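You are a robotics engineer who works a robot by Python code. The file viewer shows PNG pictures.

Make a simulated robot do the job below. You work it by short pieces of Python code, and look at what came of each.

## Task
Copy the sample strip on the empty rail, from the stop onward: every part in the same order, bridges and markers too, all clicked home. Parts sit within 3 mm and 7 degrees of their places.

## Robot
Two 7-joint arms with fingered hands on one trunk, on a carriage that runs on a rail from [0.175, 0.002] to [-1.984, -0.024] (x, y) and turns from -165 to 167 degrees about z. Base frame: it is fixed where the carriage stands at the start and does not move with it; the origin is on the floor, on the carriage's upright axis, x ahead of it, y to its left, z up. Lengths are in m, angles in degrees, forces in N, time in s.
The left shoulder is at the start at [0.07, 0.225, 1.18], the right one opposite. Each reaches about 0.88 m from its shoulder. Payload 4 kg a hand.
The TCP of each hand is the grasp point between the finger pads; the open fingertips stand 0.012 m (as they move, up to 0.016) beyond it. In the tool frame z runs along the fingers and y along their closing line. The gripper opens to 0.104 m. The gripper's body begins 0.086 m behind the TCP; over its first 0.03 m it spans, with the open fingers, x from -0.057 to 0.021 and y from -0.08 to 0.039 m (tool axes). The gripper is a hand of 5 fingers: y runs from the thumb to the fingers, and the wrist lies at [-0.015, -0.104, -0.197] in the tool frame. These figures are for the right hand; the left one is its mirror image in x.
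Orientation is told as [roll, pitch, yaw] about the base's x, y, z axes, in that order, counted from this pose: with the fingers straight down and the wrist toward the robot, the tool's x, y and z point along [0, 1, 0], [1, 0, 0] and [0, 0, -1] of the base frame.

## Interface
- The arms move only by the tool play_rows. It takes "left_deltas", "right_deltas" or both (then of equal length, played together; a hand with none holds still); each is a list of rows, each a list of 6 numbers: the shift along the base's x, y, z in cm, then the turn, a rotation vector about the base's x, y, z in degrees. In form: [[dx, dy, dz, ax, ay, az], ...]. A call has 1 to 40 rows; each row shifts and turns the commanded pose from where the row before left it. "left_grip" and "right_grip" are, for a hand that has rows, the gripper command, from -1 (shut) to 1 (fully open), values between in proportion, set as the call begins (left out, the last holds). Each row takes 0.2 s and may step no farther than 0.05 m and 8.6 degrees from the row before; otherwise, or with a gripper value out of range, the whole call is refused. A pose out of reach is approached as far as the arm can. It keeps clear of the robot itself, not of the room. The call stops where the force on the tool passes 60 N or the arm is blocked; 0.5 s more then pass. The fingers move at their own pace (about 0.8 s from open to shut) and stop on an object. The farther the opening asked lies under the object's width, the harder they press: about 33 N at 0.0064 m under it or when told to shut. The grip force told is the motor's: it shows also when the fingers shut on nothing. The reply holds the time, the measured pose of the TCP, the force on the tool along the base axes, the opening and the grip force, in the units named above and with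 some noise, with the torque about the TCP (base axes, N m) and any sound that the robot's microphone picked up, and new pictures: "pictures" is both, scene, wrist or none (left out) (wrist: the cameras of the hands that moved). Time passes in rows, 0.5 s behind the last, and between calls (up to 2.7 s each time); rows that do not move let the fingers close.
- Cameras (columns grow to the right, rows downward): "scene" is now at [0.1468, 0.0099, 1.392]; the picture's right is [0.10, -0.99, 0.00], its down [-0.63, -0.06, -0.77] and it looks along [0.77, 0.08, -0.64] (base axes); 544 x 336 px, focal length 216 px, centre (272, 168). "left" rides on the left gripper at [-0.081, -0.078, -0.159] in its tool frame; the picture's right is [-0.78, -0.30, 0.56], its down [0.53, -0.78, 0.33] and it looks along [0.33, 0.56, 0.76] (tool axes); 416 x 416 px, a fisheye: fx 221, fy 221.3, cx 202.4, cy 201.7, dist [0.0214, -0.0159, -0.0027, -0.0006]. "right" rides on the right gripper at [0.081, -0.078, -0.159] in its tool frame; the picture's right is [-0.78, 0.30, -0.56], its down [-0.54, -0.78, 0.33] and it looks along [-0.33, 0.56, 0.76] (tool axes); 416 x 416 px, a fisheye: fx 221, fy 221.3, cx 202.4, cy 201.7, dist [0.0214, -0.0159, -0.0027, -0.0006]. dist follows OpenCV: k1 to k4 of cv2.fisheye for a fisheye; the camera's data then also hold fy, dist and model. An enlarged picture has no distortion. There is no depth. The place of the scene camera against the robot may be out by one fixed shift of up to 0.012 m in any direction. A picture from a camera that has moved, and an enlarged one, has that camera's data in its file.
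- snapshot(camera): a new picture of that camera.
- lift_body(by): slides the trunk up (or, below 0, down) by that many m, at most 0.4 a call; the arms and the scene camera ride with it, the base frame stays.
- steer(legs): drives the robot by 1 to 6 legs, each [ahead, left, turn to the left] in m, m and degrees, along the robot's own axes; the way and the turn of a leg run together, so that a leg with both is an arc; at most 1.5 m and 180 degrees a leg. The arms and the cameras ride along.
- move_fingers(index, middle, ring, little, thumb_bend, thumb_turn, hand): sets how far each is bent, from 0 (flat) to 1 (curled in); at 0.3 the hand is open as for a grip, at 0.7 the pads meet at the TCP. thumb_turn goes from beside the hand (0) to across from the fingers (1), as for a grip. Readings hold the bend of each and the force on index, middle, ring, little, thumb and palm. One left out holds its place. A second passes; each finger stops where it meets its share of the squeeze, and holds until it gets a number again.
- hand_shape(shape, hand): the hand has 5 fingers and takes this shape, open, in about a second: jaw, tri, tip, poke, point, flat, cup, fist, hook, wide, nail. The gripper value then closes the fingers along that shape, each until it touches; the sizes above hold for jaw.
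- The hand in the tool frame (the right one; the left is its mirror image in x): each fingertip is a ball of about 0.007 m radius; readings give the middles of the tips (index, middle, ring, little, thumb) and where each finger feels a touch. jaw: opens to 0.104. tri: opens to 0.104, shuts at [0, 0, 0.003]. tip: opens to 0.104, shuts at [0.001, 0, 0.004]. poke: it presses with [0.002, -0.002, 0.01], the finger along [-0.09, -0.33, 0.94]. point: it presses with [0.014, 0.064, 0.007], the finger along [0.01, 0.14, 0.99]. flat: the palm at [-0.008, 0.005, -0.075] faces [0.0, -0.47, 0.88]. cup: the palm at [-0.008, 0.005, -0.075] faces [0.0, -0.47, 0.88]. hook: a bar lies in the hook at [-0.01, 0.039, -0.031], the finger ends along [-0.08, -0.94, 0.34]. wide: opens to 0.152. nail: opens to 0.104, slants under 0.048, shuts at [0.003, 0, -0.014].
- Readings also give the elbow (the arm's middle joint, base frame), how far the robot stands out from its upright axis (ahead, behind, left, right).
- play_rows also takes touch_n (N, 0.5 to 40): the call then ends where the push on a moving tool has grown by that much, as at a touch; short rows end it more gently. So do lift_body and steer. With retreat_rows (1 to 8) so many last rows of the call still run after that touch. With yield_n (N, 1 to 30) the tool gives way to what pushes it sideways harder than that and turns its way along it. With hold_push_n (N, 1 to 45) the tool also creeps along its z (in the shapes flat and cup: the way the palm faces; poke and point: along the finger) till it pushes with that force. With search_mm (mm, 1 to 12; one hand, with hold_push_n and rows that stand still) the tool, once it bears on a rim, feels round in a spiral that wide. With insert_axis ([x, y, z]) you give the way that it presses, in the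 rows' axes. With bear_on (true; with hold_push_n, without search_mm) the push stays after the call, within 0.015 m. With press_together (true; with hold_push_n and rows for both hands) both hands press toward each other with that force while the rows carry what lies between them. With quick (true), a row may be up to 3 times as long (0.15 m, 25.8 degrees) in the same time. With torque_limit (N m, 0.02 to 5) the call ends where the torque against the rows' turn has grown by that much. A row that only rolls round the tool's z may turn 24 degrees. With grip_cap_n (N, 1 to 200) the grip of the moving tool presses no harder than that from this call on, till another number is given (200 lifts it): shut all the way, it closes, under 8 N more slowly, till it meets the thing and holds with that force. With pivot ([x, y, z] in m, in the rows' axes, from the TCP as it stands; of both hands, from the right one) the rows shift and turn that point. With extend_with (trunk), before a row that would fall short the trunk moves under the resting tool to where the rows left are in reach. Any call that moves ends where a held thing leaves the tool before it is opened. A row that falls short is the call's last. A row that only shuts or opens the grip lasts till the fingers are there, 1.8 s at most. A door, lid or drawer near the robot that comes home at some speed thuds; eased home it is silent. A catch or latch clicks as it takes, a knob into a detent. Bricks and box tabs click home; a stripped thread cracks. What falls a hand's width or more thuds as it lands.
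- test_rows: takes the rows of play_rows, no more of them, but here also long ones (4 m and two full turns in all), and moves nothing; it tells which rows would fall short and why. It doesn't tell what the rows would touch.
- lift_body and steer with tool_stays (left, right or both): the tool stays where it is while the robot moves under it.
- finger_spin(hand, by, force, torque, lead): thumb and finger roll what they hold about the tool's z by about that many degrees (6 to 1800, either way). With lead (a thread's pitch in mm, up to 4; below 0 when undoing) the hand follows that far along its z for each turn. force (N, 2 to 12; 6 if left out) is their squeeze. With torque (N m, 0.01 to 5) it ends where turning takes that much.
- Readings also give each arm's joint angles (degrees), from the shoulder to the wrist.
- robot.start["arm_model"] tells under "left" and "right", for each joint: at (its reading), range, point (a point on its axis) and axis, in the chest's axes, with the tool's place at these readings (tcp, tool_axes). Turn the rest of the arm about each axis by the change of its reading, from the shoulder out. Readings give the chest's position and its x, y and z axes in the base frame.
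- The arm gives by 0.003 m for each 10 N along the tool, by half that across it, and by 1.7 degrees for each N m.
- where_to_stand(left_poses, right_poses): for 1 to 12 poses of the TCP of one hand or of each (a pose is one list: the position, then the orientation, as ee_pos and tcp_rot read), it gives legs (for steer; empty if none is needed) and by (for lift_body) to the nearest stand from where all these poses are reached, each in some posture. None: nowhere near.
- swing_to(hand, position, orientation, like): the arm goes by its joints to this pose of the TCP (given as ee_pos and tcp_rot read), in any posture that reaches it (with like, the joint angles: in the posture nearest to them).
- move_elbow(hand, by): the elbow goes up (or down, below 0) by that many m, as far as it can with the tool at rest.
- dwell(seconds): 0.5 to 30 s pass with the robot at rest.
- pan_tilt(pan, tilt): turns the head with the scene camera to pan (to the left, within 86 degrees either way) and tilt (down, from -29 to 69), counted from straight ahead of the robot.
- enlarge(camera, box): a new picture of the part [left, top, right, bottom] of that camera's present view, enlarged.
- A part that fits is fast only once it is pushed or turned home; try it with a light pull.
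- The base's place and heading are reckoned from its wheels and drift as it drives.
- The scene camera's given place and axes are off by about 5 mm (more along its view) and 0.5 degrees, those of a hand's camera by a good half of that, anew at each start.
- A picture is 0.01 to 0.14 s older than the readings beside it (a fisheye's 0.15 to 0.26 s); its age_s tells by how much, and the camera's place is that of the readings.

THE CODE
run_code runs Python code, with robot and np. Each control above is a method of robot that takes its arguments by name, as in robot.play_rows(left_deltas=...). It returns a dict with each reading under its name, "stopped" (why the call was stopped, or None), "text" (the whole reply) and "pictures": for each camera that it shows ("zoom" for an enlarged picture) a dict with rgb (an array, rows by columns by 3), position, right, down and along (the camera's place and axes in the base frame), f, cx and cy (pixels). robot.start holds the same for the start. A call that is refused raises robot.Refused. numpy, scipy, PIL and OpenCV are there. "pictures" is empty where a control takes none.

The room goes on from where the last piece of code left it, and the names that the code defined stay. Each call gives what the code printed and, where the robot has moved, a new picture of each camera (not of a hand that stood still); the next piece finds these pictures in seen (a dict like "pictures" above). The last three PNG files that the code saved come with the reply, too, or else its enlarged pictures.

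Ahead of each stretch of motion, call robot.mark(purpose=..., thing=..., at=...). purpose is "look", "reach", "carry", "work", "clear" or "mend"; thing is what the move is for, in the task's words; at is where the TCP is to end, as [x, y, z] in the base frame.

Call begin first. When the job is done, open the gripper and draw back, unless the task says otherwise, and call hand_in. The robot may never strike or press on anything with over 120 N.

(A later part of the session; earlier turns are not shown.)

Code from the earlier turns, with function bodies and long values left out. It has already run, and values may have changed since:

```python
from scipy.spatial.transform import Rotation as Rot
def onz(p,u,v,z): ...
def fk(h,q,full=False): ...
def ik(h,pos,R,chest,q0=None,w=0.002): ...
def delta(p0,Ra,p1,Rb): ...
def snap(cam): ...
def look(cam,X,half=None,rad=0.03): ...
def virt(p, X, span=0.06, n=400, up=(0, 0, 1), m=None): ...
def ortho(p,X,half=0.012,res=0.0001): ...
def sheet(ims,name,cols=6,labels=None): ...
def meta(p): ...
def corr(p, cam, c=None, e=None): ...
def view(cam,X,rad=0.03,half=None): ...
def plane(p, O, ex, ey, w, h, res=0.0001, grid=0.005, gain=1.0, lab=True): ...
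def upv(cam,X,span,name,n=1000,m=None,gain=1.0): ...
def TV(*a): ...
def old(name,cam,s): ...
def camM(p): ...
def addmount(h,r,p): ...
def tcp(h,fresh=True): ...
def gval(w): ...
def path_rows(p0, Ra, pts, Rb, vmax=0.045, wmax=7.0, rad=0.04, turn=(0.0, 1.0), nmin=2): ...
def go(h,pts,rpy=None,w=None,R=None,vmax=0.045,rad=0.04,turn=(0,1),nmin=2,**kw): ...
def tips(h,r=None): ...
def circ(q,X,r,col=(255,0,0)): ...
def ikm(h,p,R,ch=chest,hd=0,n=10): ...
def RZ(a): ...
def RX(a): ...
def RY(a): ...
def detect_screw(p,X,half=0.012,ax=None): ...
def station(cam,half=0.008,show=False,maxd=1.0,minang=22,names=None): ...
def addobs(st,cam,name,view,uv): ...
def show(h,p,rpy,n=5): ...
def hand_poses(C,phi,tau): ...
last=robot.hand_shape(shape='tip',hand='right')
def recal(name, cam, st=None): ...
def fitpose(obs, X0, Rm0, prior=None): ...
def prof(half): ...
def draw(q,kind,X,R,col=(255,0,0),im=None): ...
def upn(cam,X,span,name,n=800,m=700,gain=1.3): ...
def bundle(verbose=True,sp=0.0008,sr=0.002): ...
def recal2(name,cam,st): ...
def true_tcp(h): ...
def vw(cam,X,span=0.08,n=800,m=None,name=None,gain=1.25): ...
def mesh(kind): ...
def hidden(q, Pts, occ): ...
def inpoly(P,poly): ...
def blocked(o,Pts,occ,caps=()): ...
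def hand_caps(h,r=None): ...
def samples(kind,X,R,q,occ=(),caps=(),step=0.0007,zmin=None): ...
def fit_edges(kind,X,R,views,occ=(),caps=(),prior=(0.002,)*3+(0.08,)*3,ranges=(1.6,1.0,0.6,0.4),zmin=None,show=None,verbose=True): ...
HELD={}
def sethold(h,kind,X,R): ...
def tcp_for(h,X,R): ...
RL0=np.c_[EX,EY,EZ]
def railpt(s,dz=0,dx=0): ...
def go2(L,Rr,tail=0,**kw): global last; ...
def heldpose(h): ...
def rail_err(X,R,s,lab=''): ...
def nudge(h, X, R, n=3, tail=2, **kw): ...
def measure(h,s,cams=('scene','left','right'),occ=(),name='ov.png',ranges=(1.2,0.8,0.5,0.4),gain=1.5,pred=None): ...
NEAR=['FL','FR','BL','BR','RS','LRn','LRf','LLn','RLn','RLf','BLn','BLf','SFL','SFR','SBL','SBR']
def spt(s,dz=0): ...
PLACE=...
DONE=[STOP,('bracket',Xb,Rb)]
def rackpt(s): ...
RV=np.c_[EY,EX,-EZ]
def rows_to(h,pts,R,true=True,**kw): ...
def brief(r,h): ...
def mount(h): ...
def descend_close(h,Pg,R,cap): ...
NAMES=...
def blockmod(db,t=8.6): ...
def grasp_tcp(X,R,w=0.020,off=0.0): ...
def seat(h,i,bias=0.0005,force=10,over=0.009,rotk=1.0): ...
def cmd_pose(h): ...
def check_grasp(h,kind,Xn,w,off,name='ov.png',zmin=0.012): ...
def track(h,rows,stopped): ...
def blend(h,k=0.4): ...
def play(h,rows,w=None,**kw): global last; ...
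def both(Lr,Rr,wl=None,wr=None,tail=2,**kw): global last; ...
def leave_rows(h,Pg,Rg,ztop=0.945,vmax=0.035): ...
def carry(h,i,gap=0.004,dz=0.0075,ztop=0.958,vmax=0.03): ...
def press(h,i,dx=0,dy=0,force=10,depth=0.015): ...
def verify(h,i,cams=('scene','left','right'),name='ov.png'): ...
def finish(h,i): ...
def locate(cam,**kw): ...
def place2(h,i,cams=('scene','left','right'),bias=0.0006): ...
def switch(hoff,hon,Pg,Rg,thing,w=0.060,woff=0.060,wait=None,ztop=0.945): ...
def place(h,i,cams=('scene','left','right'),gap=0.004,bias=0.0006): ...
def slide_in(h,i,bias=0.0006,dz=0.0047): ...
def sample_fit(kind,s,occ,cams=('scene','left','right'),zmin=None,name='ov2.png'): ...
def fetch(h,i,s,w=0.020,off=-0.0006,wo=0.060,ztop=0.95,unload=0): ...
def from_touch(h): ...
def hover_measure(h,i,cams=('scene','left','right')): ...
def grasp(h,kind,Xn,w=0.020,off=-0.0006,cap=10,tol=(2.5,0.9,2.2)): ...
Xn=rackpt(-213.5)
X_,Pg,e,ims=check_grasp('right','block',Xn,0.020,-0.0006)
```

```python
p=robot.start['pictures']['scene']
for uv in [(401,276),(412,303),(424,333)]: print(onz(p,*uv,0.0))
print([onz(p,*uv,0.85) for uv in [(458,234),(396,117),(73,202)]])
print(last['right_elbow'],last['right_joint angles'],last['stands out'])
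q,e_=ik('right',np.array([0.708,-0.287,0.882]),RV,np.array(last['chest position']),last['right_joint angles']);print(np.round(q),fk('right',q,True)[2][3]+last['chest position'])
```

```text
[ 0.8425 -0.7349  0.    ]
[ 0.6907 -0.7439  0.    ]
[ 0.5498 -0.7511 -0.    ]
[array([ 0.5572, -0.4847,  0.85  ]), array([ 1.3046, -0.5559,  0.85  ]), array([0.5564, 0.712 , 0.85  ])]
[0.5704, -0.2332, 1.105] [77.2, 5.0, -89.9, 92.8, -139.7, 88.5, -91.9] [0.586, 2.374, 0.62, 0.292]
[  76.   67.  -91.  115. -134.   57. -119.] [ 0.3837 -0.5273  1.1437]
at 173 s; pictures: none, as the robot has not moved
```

```python
Xn=fetch('right',9,-393.6,w=0.021,wo=0.060)
print(last['right_elbow'],last['right_joint angles'])
```

```text
right t 178.4 tcp [ 0.7084 -0.2875  0.8836] rpy [-0.35  0.07  0.35] F [1.0, 0.9, -0.6] open 0.0601 gf 0.2 ff 0.0 0.0 touch []
edges 258 inl 0.78 shift [-0.42 -0.17  0.04] [ 0.34 -0.02  0.11]
tcp vs grasp point mm [-0.23 -1.18  0.62] [-0.36  0.09 -0.31]
  true-cmd [-0.6 -1.4  0.7]
[0.3849, -0.5272, 1.1321] [71.0, 66.4, -85.9, 114.9, -134.4, 59.2, -120.3]
at 178 s; pictures: scene, right, ov2.png
```

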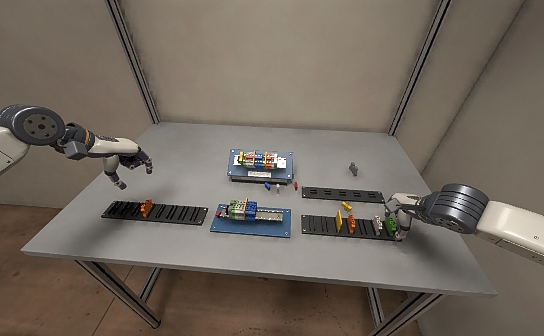

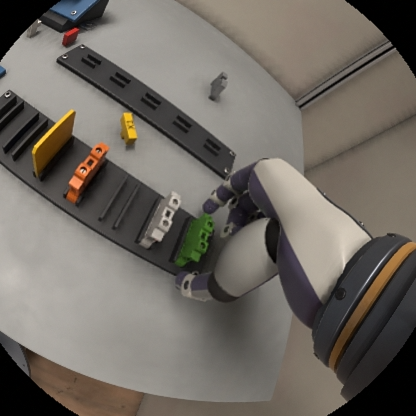

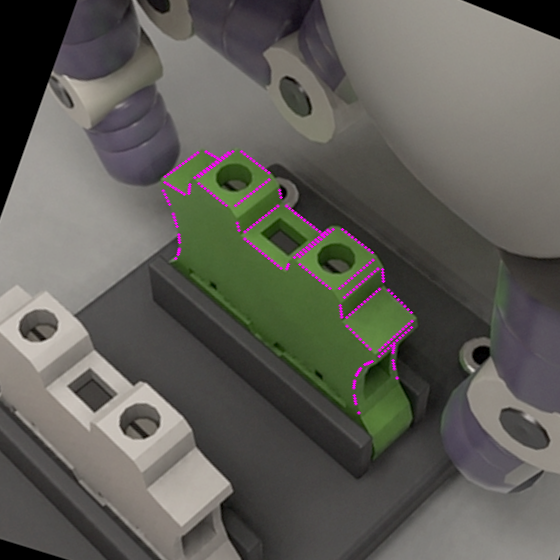

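```python
locate('scene');locate('left')
XX1=np.array([0.785,-0.178,0.862]);XB2=np.array([0.968,-0.236,0.868])
for c in ['scene','right']:
    vw(c,XX1,0.07,700,name='x1_'+c+'A');vw(c,XB2,0.08,700,name='b2_'+c+'A',gain=1.5)
grasp('right','block',Xn,tol=(2.5,0.9,2.5))
res=place('right',9,gap=0.005)
```

```text
edges 258 inl 0.77 shift [-0.42 -0.17  0.04] [ 0.32 -0.02  0.09]
tcp vs grasp point mm [-0.23 -1.18  1.61] [-0.36  0.09 -0.31]
right t 179.0 tcp [ 0.7087 -0.2852  0.8825] rpy [-0.34 -0.08  0.52] F [0.7, -0.1, -0.4] open 0.0601 gf 0.1 ff 0.1 0.1 touch []
right t 181.1 tcp [ 0.7086 -0.2852  0.8822] rpy [-0.33 -0.06  0.51] F [0.6, -0.7, 0.0] open 0.0326 gf 9.9 ff 9.6 9.5 touch [[-0.001, 0.019, 0.0045], [-0.0001, -0.0224, 0.0029]]
in hand [ 1.33 -0.04 23.69] [ 0.04  0.32 -0.21]
edges 179 inl 0.80 shift [-0.23 -0.05 -0.01] [ 0.37 -0.1  -0.37]
in hand [ 1.28 -2.13 23.7 ] [-0.06  0.69  0.16]
right t 185.5 tcp [0.7085 0.084  0.912 ] rpy [-0.46  0.04  0.9 ] F [-0.3, -0.4, 0.5] open 0.0331 gf 10.0 ff 10.1 10.0 touch [[0.0, 0.0176, 0.0033], [-0.0009, -0.0223, 0.0027]]
pred vs place: x 0.25 y -5.24 z 6.77 mm; rot [ 0.3  -0.08  0.07]
edges 464 inl 0.81 shift [ 0.05 -0.18  0.14] [-0.01  0.2   0.82]
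in hand [ 1.1  -2.5  23.56] [ 0.14  0.68 -0.66]
  true-cmd [ 0.6 -0.4 -1.2]
fit vs place: x 0.30 y -5.42 z 6.90 mm; rot [0.28 0.12 0.89]
right t 186.6 tcp [0.7072 0.0898 0.9101] rpy [-0.92  0.06  0.33] F [-0.3, -0.2, 0.1] open 0.0331 gf 10.4 ff 10.0 10.0 touch [[-0.0008, 0.0184, 0.0036], [-0.0013, -0.0221, 0.0027]]
edges 434 inl 0.83 shift [ 0.12 -0.01 -0.11] [ 0.33 -0.28  0.01]
fit vs place: x 0.26 y -0.06 z 4.33 mm; rot [ 0.11 -0.19  0.43]
 vs place: x 0.26 y -0.06 z 4.33 mm; rot [ 0.11 -0.19  0.43]
right t 189.2 tcp [0.707  0.0891 0.9047] rpy [-0.84  0.03  0.51] F [1.3, -1.9, 2.7] open 0.0338 gf 10.1 ff 10.6 10.2 touch [[-0.0013, 0.0185, 0.0041], [-0.001, -0.0219, 0.0029]]
   >> heard: snap
   >> stopped in row 11 (right hand): the force on the tool changed by as much as was asked; the commanded pose now lies on the row's li
edges 395 inl 0.78 shift [-0.07  0.28  0.26] [ 0.53  0.21 -0.23]
fit vs place: x -0.07 y 0.28 z 0.96 mm; rot [ 0.53  0.21 -0.23]
snap True seated True
at 189 s; pictures: scene, right, ov2.png, ov.png
```

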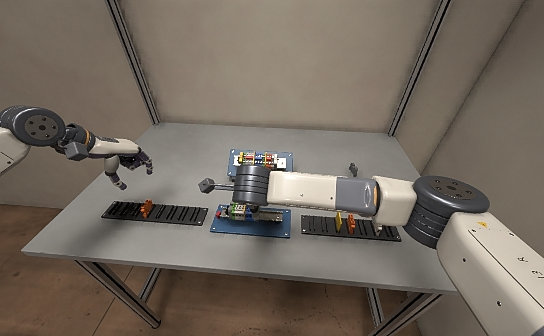

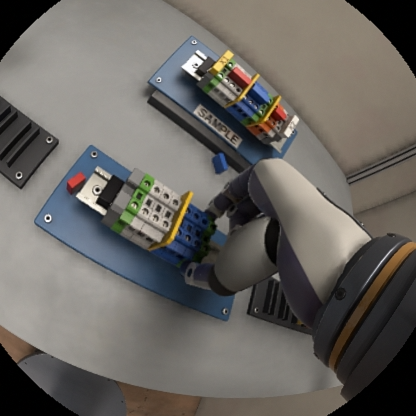

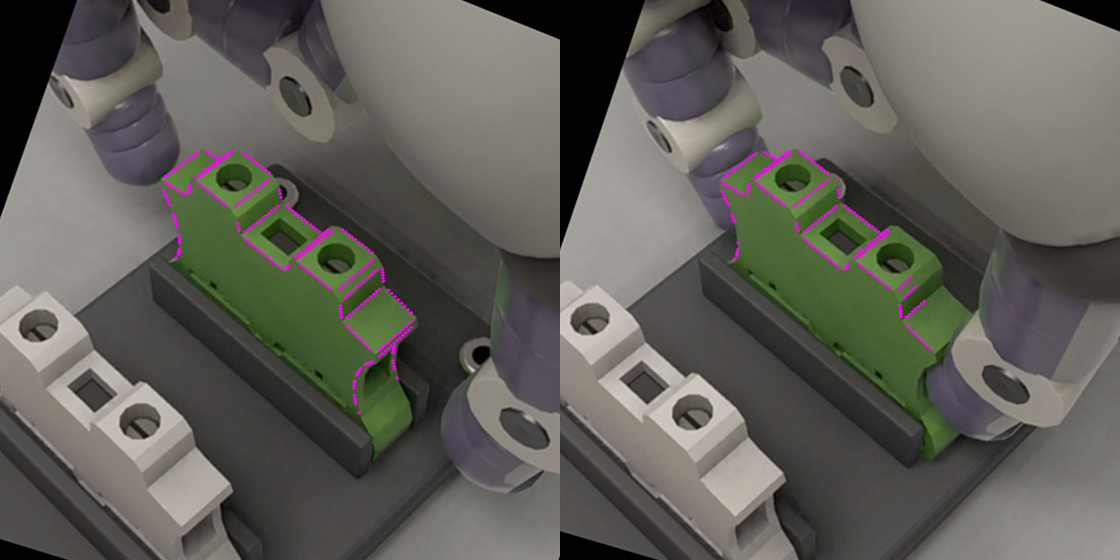

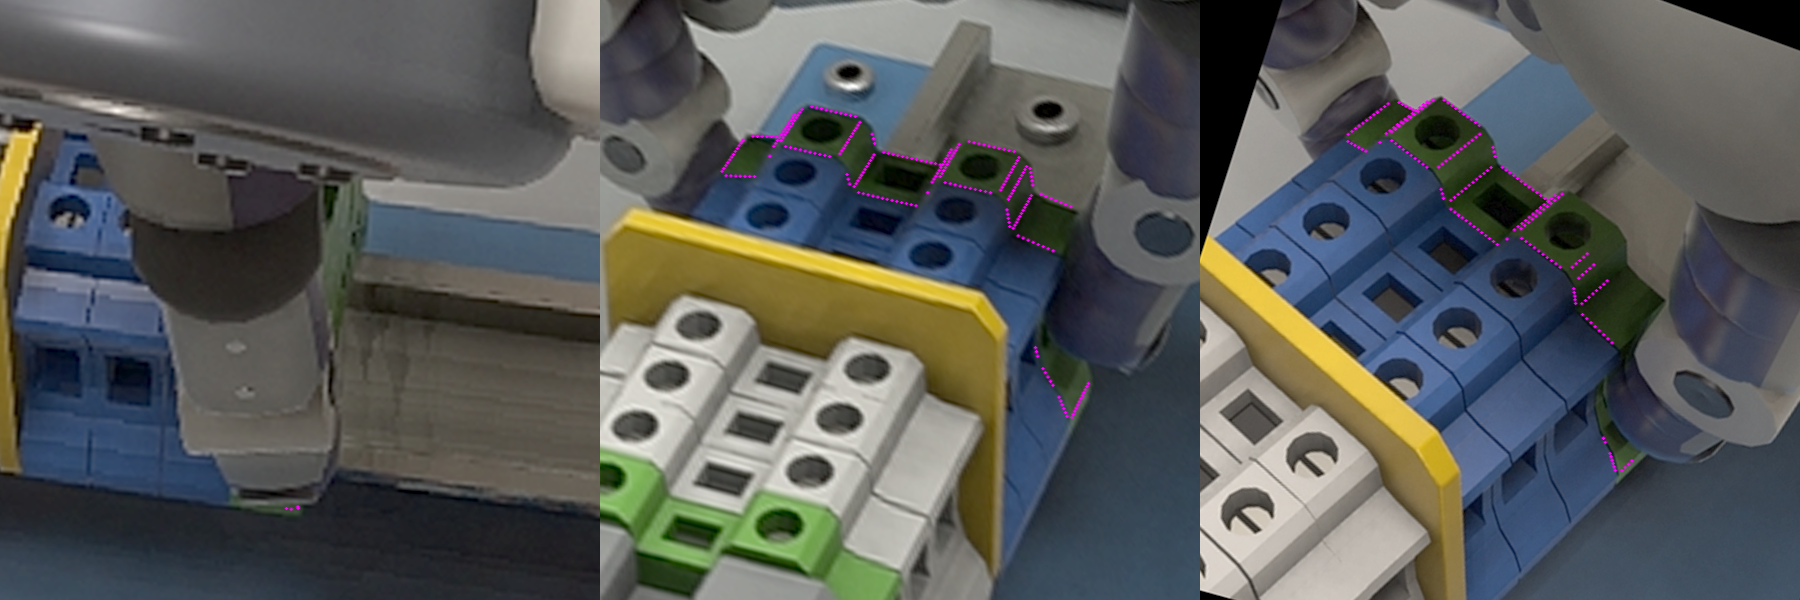

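```python
Xn=fetch('right',10,-249.5,w=0.034,off=0,wo=0.064)
```

```text
right t 193.4 tcp [ 0.7059 -0.1427  0.8937] rpy [-0.4  -0.03  0.39] F [-0.8, 0.7, -0.7] open 0.0674 gf 0.0 ff 0.0 0.0 touch []
edges 267 inl 0.87 shift [-0.38 -0.05 -0.  ] [-0.18 -0.02 -0.15]
tcp vs grasp point mm [-0.1  -1.34 -1.14] [-0.26 -0.15 -0.2 ]
  true-cmd [-0.5 -1.4 -1.1]
at 193 s; pictures: scene, right, ov2.png
```

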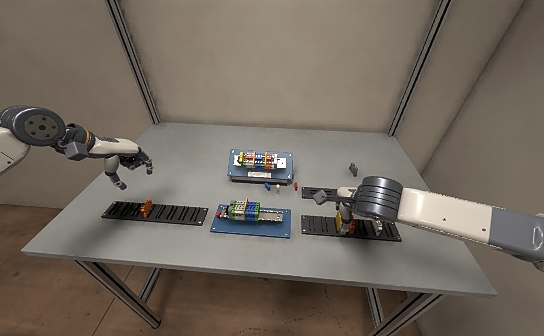

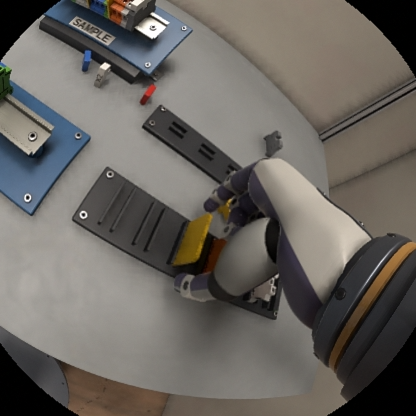

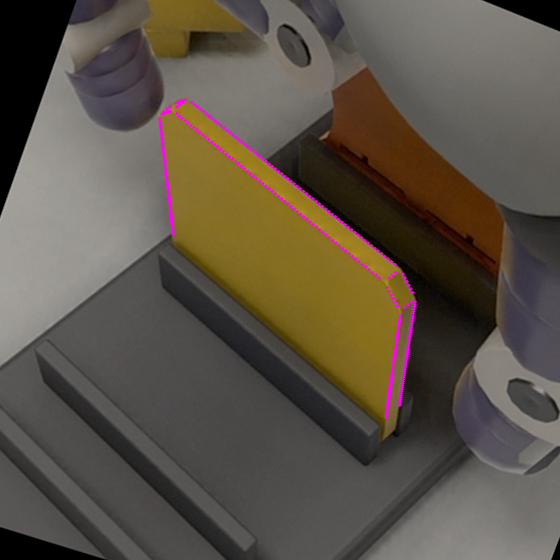

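```python
grasp('right','plate',Xn-[0,0,0.0006],w=0.034,off=0,cap=12,tol=(2.5,0.6,2.5))
print(last['right_fingertips'])
if 0.036<last['right_opening']<0.05:
    carry('right',10,gap=0.005,ztop=0.921+HELD['right'][1][2])
    d,a=hover_measure('right',10)
```

```text
edges 267 inl 0.85 shift [-0.2  -0.15 -0.  ] [-0.01 -0.01  0.07]
tcp vs grasp point mm [-0.29 -1.24 -0.54] [-0.26 -0.15 -0.2 ]
right t 194.1 tcp [ 0.7083 -0.1421  0.8958] rpy [-0.34 -0.19  0.44] F [-0.1, -0.8, -0.2] open 0.0674 gf 0.0 ff 0.0 0.0 touch []
right t 195.8 tcp [ 0.7082 -0.1421  0.8959] rpy [-0.33 -0.19  0.45] F [-0.6, -0.2, 0.5] open 0.0413 gf 12.0 ff 10.3 10.3 touch [[0.0, 0.0226, 0.0033], [0.0005, -0.0259, 0.0026]]
in hand [-0.22  0.3  37.13] [ 0.14  0.27 -0.21]
edges 137 inl 0.72 shift [ 0.23 -0.02  0.01] [-0.06  0.   -0.2 ]
in hand [-0.25 -1.62 37.12] [ 0.15  0.21 -0.01]
[[0.0006, 0.0259, 0.0042], [-0.0087, -0.0043, -0.0511], [-0.0249, -0.0071, -0.0591], [-0.0365, -0.0083, -0.0651], [0.0003, -0.03, 0.0034]]
right t 199.3 tcp [0.7061 0.0805 0.9261] rpy [-0.36 -0.03  0.9 ] F [0.6, -0.4, -0.3] open 0.0407 gf 12.0 ff 11.3 11.3 touch [[0.0004, 0.0227, 0.0037], [-0.0002, -0.0249, 0.0024]]
pred vs place: x 0.29 y -3.21 z 7.90 mm; rot [-0.08  0.04  0.25]
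edges 391 inl 0.73 shift [-0.47  0.04  0.28] [-0.23 -0.24  0.87]
in hand [-0.2  -1.77 36.84] [-0.1  -0.02 -0.88]
  true-cmd [-0.   1.8 -0.1]
fit vs place: x -0.18 y -3.17 z 8.18 mm; rot [-0.31 -0.2   1.12]
at 199 s; pictures: scene, right, ov2.png, ov.png
```

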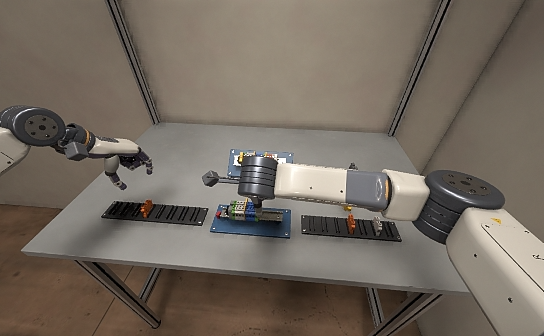

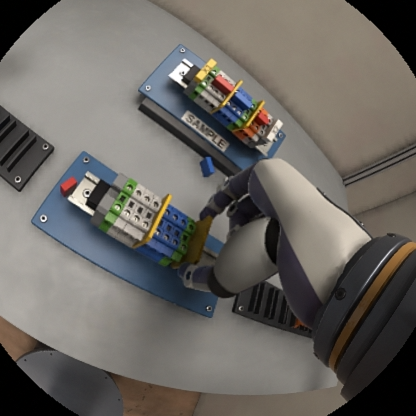

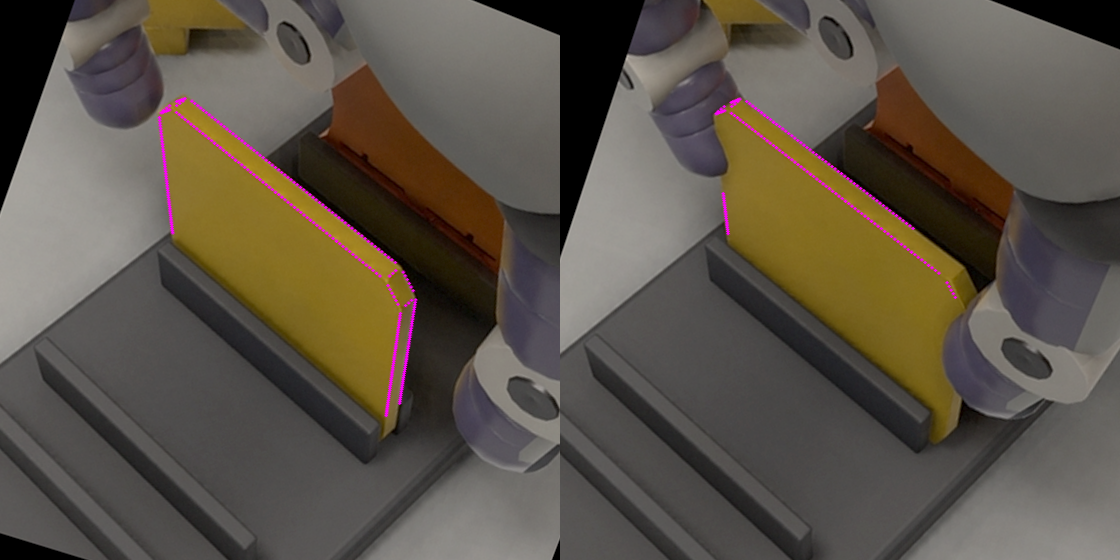

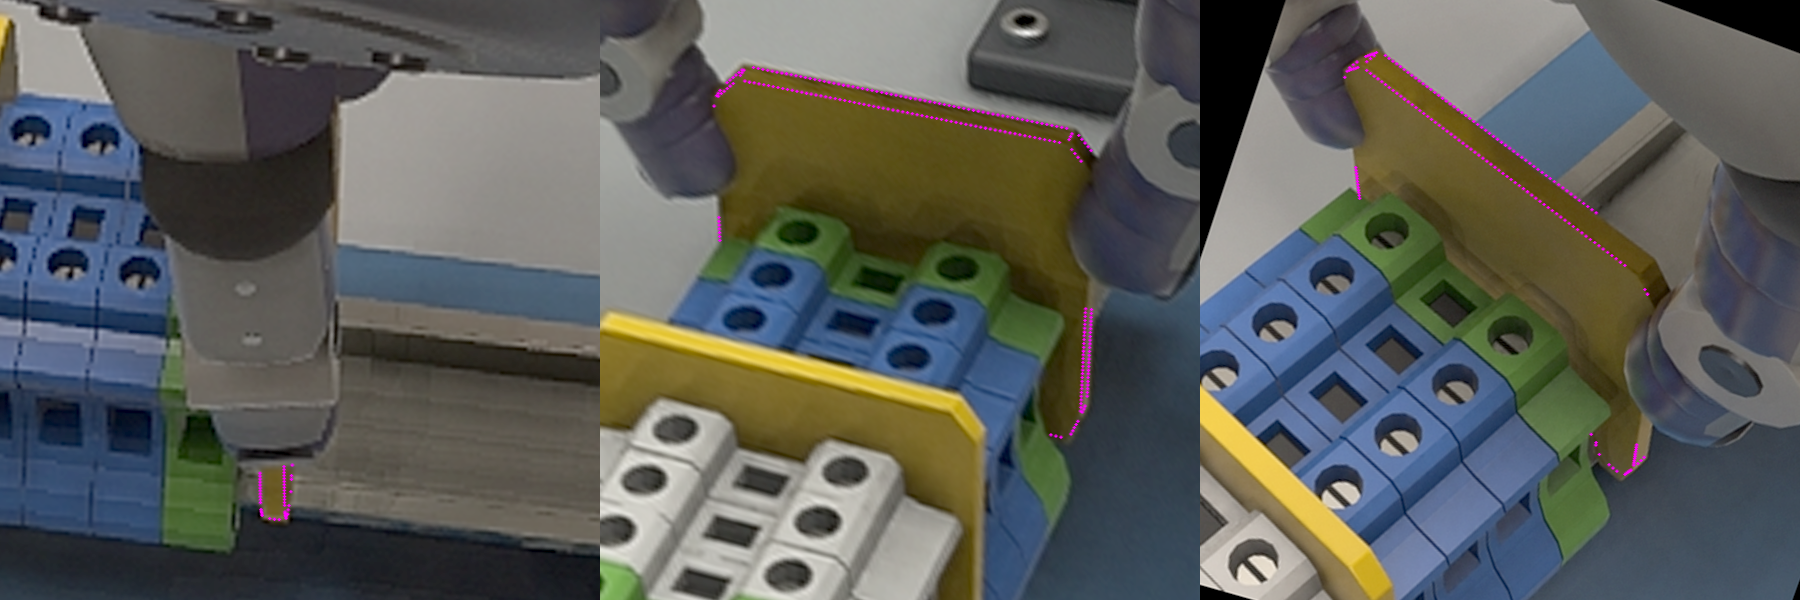

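```python
def place2(h,i,cams=('scene','left','right'),bias=0.0006):
    kind,s=PLACE[i];s/=1000
    slide_in(h,i,bias=bias)
    X,R=measure(h,s,cams=cams,occ=DONE[-2:]);d=RL0.T@(X-railpt(s))*1000;a=np.degrees(Rot.from_matrix(RL0.T@R).as_rotvec());F=last[h+'_ft_force']
    if abs(d[0])>2 or not -2.0<d[1]<0.9 or np.abs(a).max()>3.5 or abs(F[1])>8: print('CHECK slide');return False
    dy=0 if F[1]<-1.5 else max(0,-d[1])+0.2
    ok=press(h,i,dx=-d[0]*0.8,dy=dy,force=8 if kind=='plate' else 10,depth=0.0112 if kind=='plate' else 0.015);ok2=verify(h,i,cams);print('snap',ok,'seated',ok2)
    if ok and ok2: finish(h,i)
    return ok and ok2
res=place2('right',10)
```

```text
right t 200.4 tcp [0.7056 0.083  0.9242] rpy [0.12 0.07 0.39] F [0.1, -0.3, 0.3] open 0.0407 gf 11.7 ff 11.4 11.3 touch [[-0.0003, 0.0221, 0.0041], [0.0003, -0.0248, 0.0027]]
edges 376 inl 0.75 shift [-0.37  0.54  0.54] [ 0.18  0.22 -0.31]
fit vs place: x -0.61 y -0.69 z 6.29 mm; rot [-0.08  0.06  0.33]
right t 203.1 tcp [0.7062 0.0845 0.9174] rpy [0.24 0.05 0.31] F [-1.0, 0.4, 3.4] open 0.0414 gf 12.0 ff 11.3 11.7 touch [[-0.0014, 0.0216, 0.0038], [-0.0001, -0.0253, 0.0026]]
   >> heard: snap
   >> stopped in row 10 (right hand): the force on the tool changed by as much as was asked; the commanded pose now lies on the row's li
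edges 357 inl 0.85 shift [-0.29 -0.27 -0.17] [-0.02  0.61 -1.62]
fit vs place: x -0.29 y -0.27 z 0.53 mm; rot [-0.02  0.61 -1.62]
snap True seated False
at 203 s; pictures: scene, right, ov.png
```

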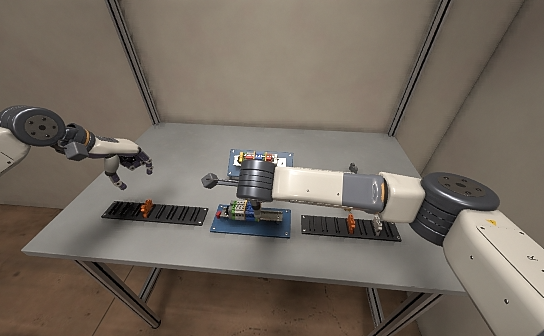

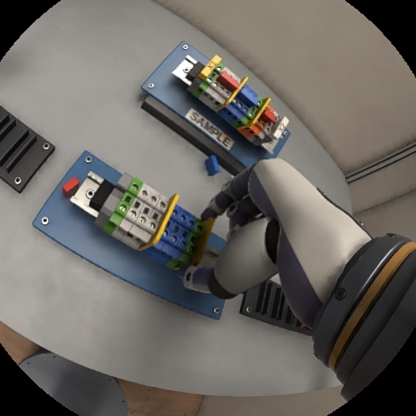

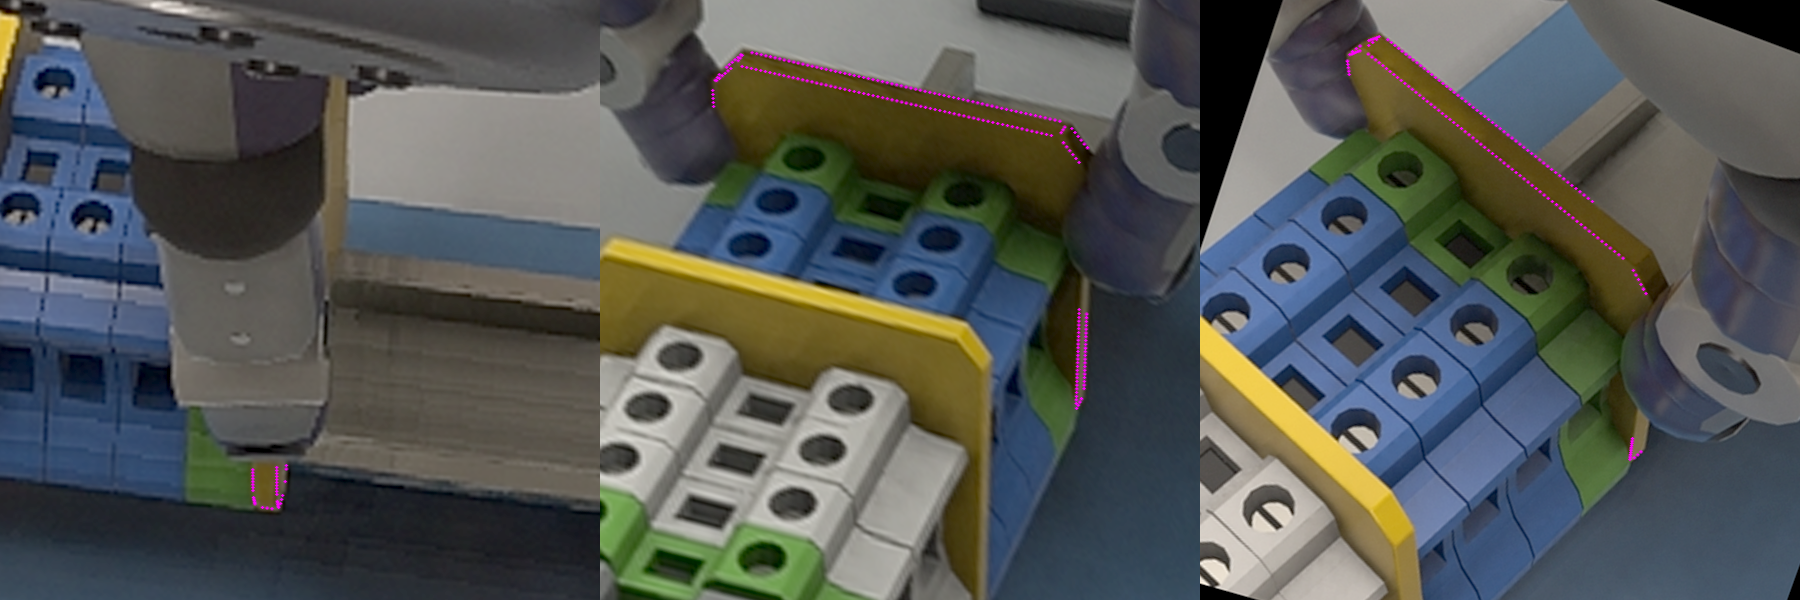

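```python
finish('right',10)
Xn=fetch('right',11,-285.5,w=0.021,off=-0.0014,wo=0.064,ztop=0.955)
for c in ['scene','left']: locate(c,names=NEAR)
vs=[vw(c,railpt(-0.0235,0.022),0.08,600,gain=1.3) for c in ['scene','left']]
X_,R_,ims=fit_edges('plate',railpt(-0.0235,0.0007),RL0,vs,occ=DONE[-7:-1],ranges=(1.2,0.8,0.5),show='ov.png');rail_err(X_,R_,-0.0235)
```

```text
right t 207.5 tcp [ 0.7076 -0.1813  0.8826] rpy [0.15 0.06 0.79] F [0.0, -0.7, 0.9] open 0.0637 gf 0.1 ff 0.1 0.0 touch []
edges 258 inl 0.71 shift [-0.2   0.05 -0.02] [0.17 0.02 0.25]
tcp vs grasp point mm [-0.68 -2.14 -0.36] [0.19 0.07 0.08]
  true-cmd [-0.9 -2.1 -0.4]
edges 637 inl 0.91 shift [-0.22 -0.13  0.09] [-0.05  0.12 -1.52]
 vs place: x -0.22 y -0.13 z 0.79 mm; rot [-0.05  0.12 -1.52]
at 208 s; pictures: scene, right, ov2.png, ov.png
```

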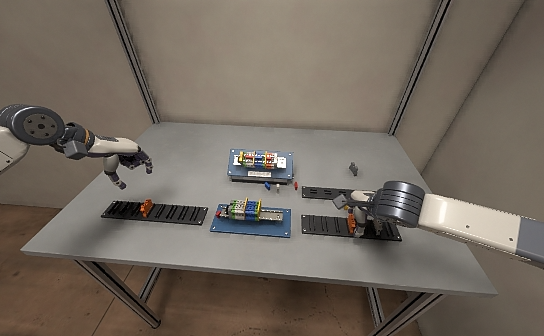

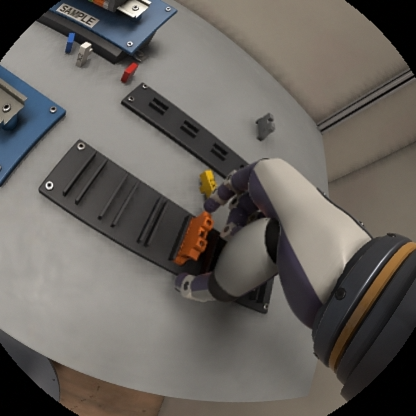

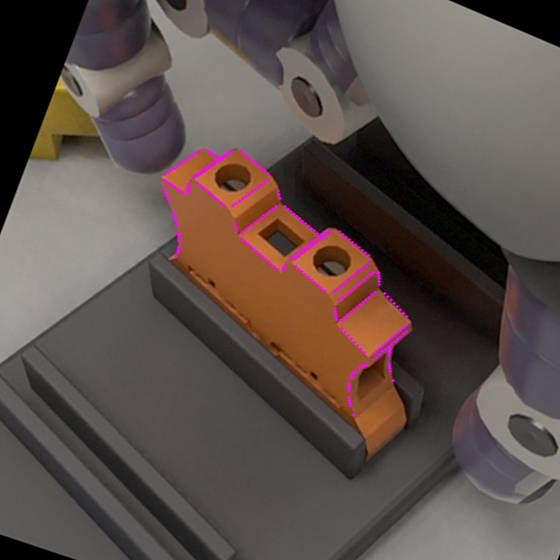

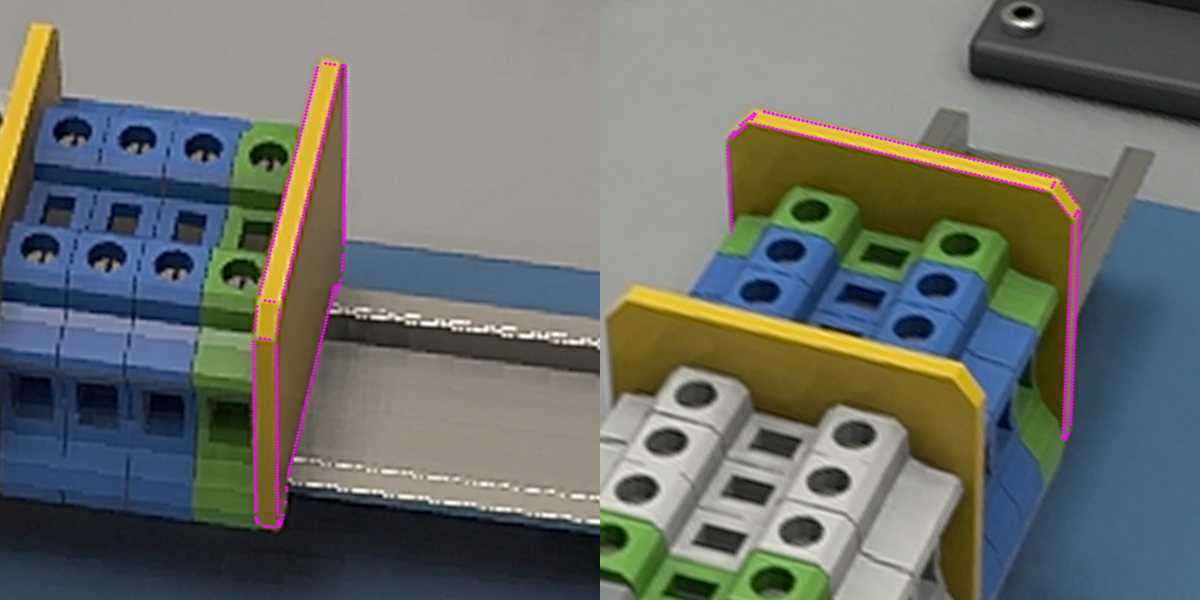

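```python
grasp('right','block',Xn,w=0.020,off=-0.0019,tol=(2.5,0.6,2.5))
res=place('right',11,gap=0.006,bias=0.0003)
```

```text
edges 258 inl 0.71 shift [-0.21  0.03 -0.01] [0.14 0.02 0.23]
tcp vs grasp point mm [-0.68 -1.62  0.63] [0.19 0.07 0.08]
right t 208.1 tcp [ 0.7087 -0.1799  0.8815] rpy [0.22 0.09 0.9 ] F [0.7, 0.4, 0.5] open 0.0637 gf 0.1 ff 0.0 0.1 touch []
right t 210.2 tcp [ 0.7078 -0.1784  0.8833] rpy [0.19 0.13 0.93] F [-0.3, 0.0, -0.4] open 0.0365 gf 10.0 ff 8.8 8.8 touch [[0.0003, 0.0186, 0.0046], [-0.0004, -0.0227, 0.0028]]
in hand [ 1.35 -0.65 23.72] [-0.11 -0.22  0.28]
edges 178 inl 0.79 shift [0.37 0.09 0.  ] [0.23 0.02 0.58]
in hand [ 1.45 -1.88 23.72] [-0.09  0.01 -0.3 ]
right t 213.8 tcp [0.7075 0.0704 0.9128] rpy [0.14 0.14 0.4 ] F [0.9, 0.1, -0.8] open 0.0364 gf 9.4 ff 9.2 9.2 touch [[0.0008, 0.0187, 0.0043], [0.0002, -0.0218, 0.002]]
pred vs place: x 1.06 y -5.70 z 7.68 mm; rot [0.14 0.01 0.07]
edges 391 inl 0.83 shift [ 0.16  0.45 -0.38] [ 0.72  0.26 -0.43]
in hand [ 1.9  -1.59 24.1 ] [0.18 0.74 0.13]
  true-cmd [ 0.9  0.3 -0.3]
fit vs place: x 1.22 y -5.25 z 7.30 mm; rot [ 0.86  0.28 -0.36]
right t 214.9 tcp [0.706  0.0768 0.9106] rpy [-0.96  0.1   0.32] F [0.6, -0.2, -1.0] open 0.0364 gf 10.1 ff 9.7 9.2 touch [[0.0013, 0.0191, 0.004], [-0.0002, -0.0216, 0.0023]]
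edges 208 inl 0.83 shift [-0.25  0.76  0.48] [ 0.67  0.03 -0.36]
fit vs place: x -0.59 y -0.12 z 5.59 mm; rot [ 0.51  0.19 -0.78]
right t 217.7 tcp [0.7069 0.0778 0.9058] rpy [-0.93  0.01  0.26] F [-0.2, -2.2, 3.1] open 0.0363 gf 10.1 ff 10.0 9.6 touch [[0.0, 0.0187, 0.0038], [-0.0003, -0.0226, 0.0025]]
   >> heard: snap
   >> stopped in row 11 (right hand): the force on the tool changed by as much as was asked; the commanded pose now lies on the row's li
edges 109 inl 0.93 shift [-1.58 -0.59 -0.26] [-0.75  3.29 -2.7 ]
fit vs place: x -1.58 y -0.59 z 0.44 mm; rot [-0.75  3.29 -2.7 ]
snap True seated False
at 218 s; pictures: scene, right, ov2.png, ov.png
```

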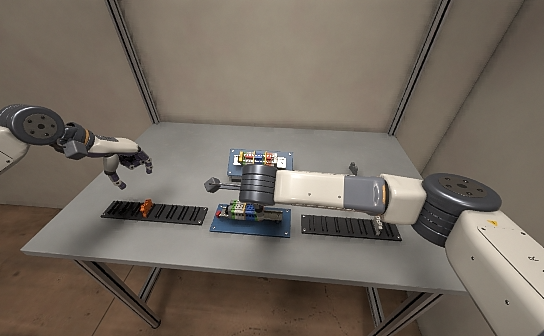

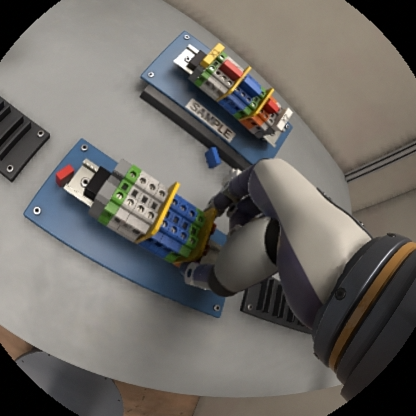

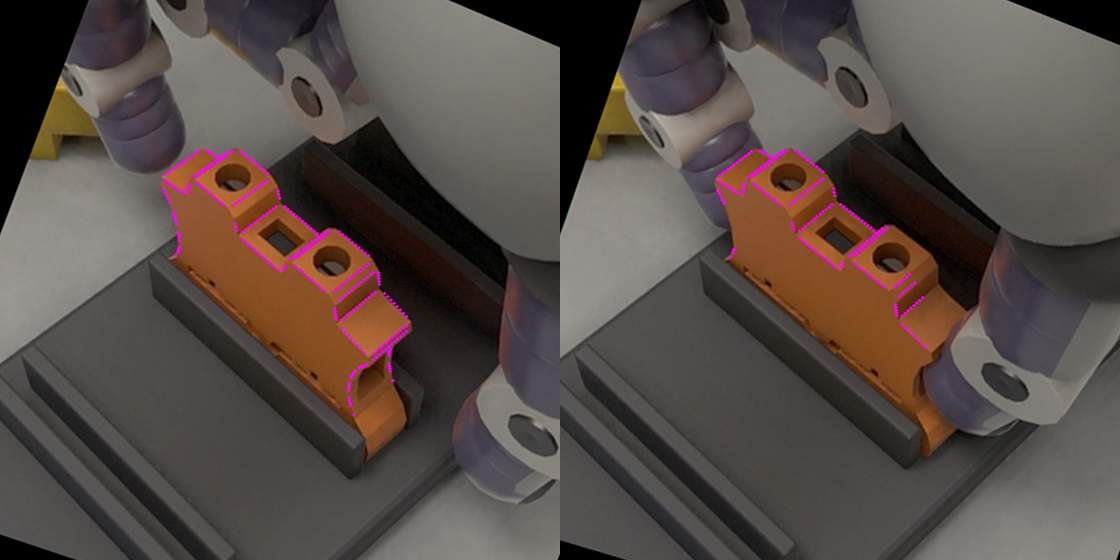

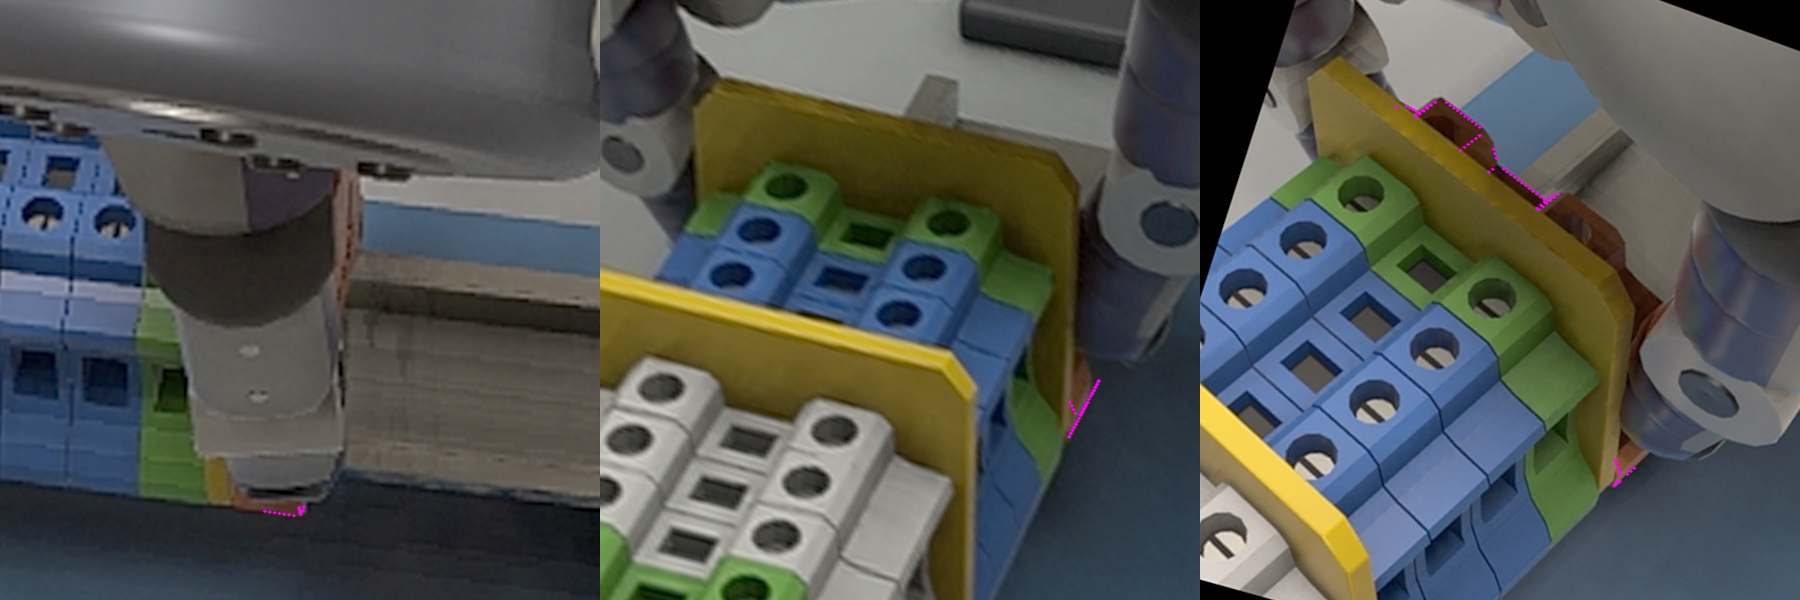

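```python
finish('right',11)
Xn=rackpt(318.3);Pg=grasp_tcp(Xn,RL0,w=0.0225,off=-0.0006)
switch('right','left',Pg,RV,NAMES[12],woff=0.062,ztop=0.95)
X_,Pg,e,ims=check_grasp('left','block',Xn,0.0215,-0.0006);blend('left');locate('right');blend('right');locate('scene');sheet(ims,'ov2.png',1)
vs=[vw(c,railpt(-0.0296,0.02),0.08,600,gain=1.3) for c in ['scene','right']]
X_,R_,ims=fit_edges('block',railpt(-0.0296,0.0007),RL0,vs,occ=DONE[-3:-1],ranges=(1.2,0.8,0.5),show='ov.png');rail_err(X_,R_,-0.0296)
```

```text
16 rows
left t 221.8 tcp [0.7019 0.4264 0.8836] rpy [-0.02  0.14  0.82] F [0.0, -0.2, -0.4] open 0.0599 gf 0.1 ff 0.0 0.0 touch []
right t 221.8 tcp [ 0.7009 -0.1608  0.9995] rpy [-0.11  0.26 29.98] F [0.8, 0.0, 1.2] open 0.0615 gf 0.0 ff 0.0 0.0 touch []
edges 258 inl 0.74 shift [-0.27 -0.04 -0.04] [-0.13  0.04 -0.16]
tcp vs grasp point mm [1.33 0.76 0.48] [-0.08  0.13  0.16]
  true-cmd [ 1.1  0.7 -0.6]
  true-cmd [ 0.4 -1.7 -1.2]
edges 749 inl 0.79 shift [ 0.08 -0.13 -0.13] [-0.27  0.4  -1.2 ]
 vs place: x 0.08 y -0.13 z 0.57 mm; rot [-0.27  0.4  -1.2 ]
at 222 s; pictures: scene, right, left, ov2.png, ov.png
```

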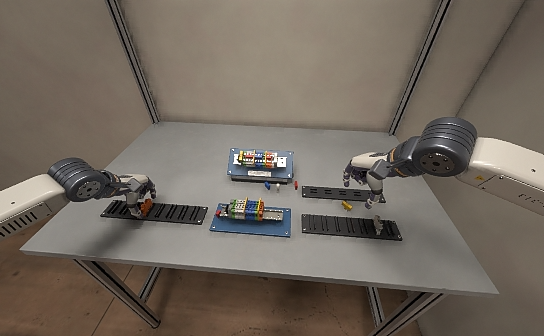

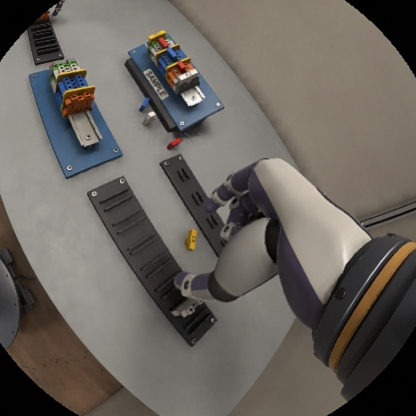

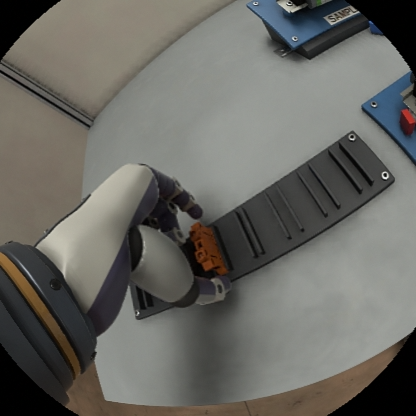

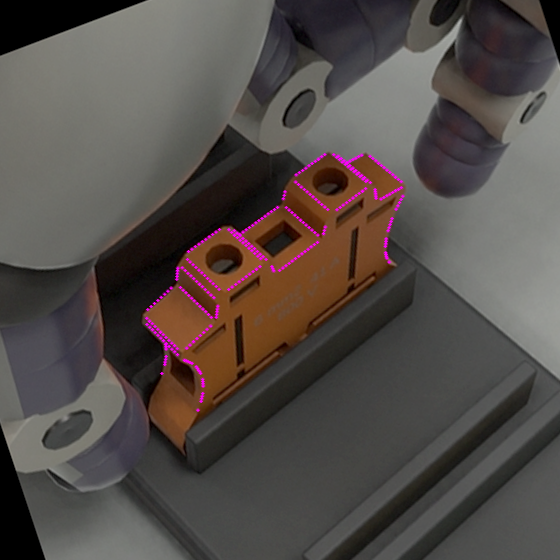

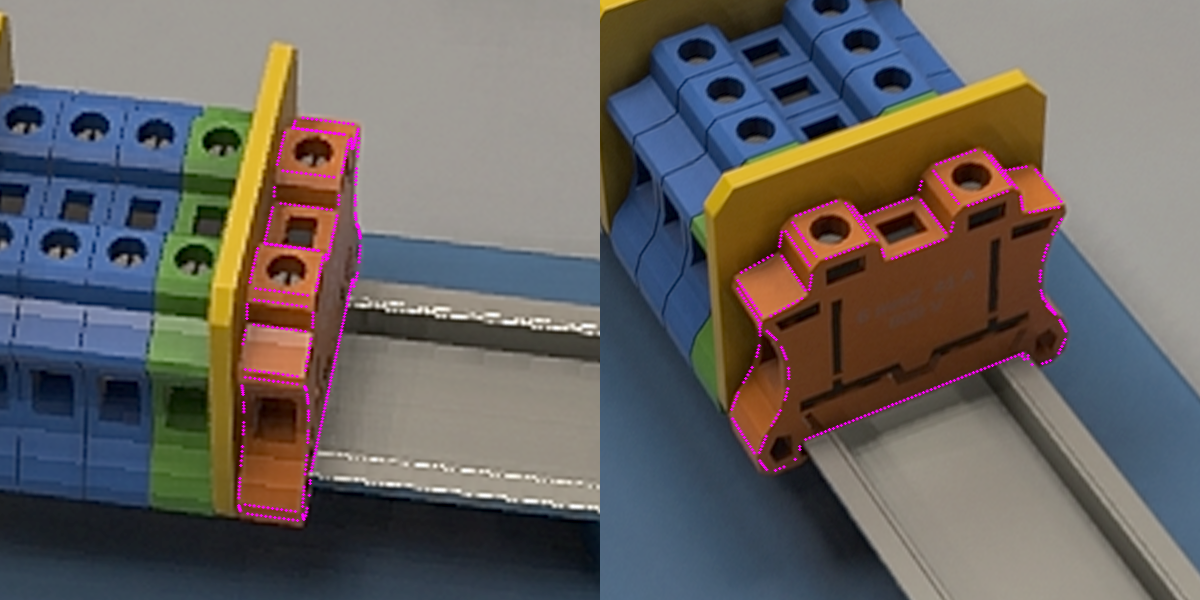

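```python
grasp('left','block',Xn,w=0.0215,tol=(2.5,0.7,2.2))
res=place('left',12,gap=0.004)
```

```text
edges 258 inl 0.74 shift [-0.26 -0.07 -0.04] [-0.16  0.05 -0.24]
tcp vs grasp point mm [1.33 0.8  0.49] [-0.08  0.13  0.16]
left t 222.5 tcp [0.7004 0.4245 0.8831] rpy [-0.24  0.22  0.82] F [0.1, 0.0, -0.5] open 0.0599 gf 0.0 ff 0.1 0.0 touch []
left t 224.6 tcp [0.7004 0.4246 0.8831] rpy [-0.25  0.23  0.82] F [0.1, -0.4, 0.3] open 0.037 gf 9.8 ff 9.3 9.1 touch [[-0.0014, 0.0193, 0.0039], [0.0003, -0.0227, 0.0033]]
in hand [-0.33  0.67 25.38] [-0.22  0.17  0.12]
edges 163 inl 0.85 shift [ 0.51 -0.02  0.02] [-0.11  0.19 -0.53]
in hand [-0.35 -1.39 25.36] [-0.04  0.06  0.65]
left t 229.3 tcp [0.7061 0.0645 0.9132] rpy [-0.09  0.29  1.28] F [-0.1, 0.1, 0.6] open 0.0355 gf 10.5 ff 9.1 9.0 touch [[0.0006, 0.0189, 0.0045], [0.0008, -0.0222, 0.0029]]
pred vs place: x -0.86 y -3.63 z 7.79 mm; rot [-0.    0.19 -0.06]
edges 603 inl 0.83 shift [ 0.83  1.26 -0.02] [ 0.2   0.2  -1.15]
in hand [ 0.9  -1.01 25.38] [0.16 0.26 1.81]
  true-cmd [-0.3  0.4 -0.2]
fit vs place: x -0.04 y -2.37 z 7.76 mm; rot [ 0.19  0.39 -1.21]
left t 230.6 tcp [0.7063 0.0678 0.9106] rpy [-0.07  0.25  1.69] F [0.6, -1.4, 0.0] open 0.0344 gf 9.8 ff 9.1 8.9 touch [[0.0004, 0.0193, 0.0034], [0.0007, -0.0215, 0.0031]]
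edges 601 inl 0.85 shift [ 0.55 -0.27 -1.06] [-0.92 -0.68  0.53]
fit vs place: x 0.25 y -0.28 z 3.97 mm; rot [-0.71 -0.34 -0.18]
left t 233.2 tcp [0.7057 0.0677 0.9066] rpy [-0.27 -0.16  1.61] F [0.2, -2.6, 2.6] open 0.0352 gf 9.8 ff 10.1 9.5 touch [[-0.0001, 0.0192, 0.0036], [0.0, -0.0223, 0.0032]]
   >> heard: snap
   >> stopped in row 11 (left hand): the force on the tool changed by as much as was asked; the commanded pose now lies on the row's lin
edges 584 inl 0.82 shift [ 0.05 -0.32  0.05] [-0.58  0.26 -0.31]
fit vs place: x 0.05 y -0.32 z 0.75 mm; rot [-0.58  0.26 -0.31]
snap True seated True
at 233 s; pictures: scene, left, ov2.png, ov.png
```

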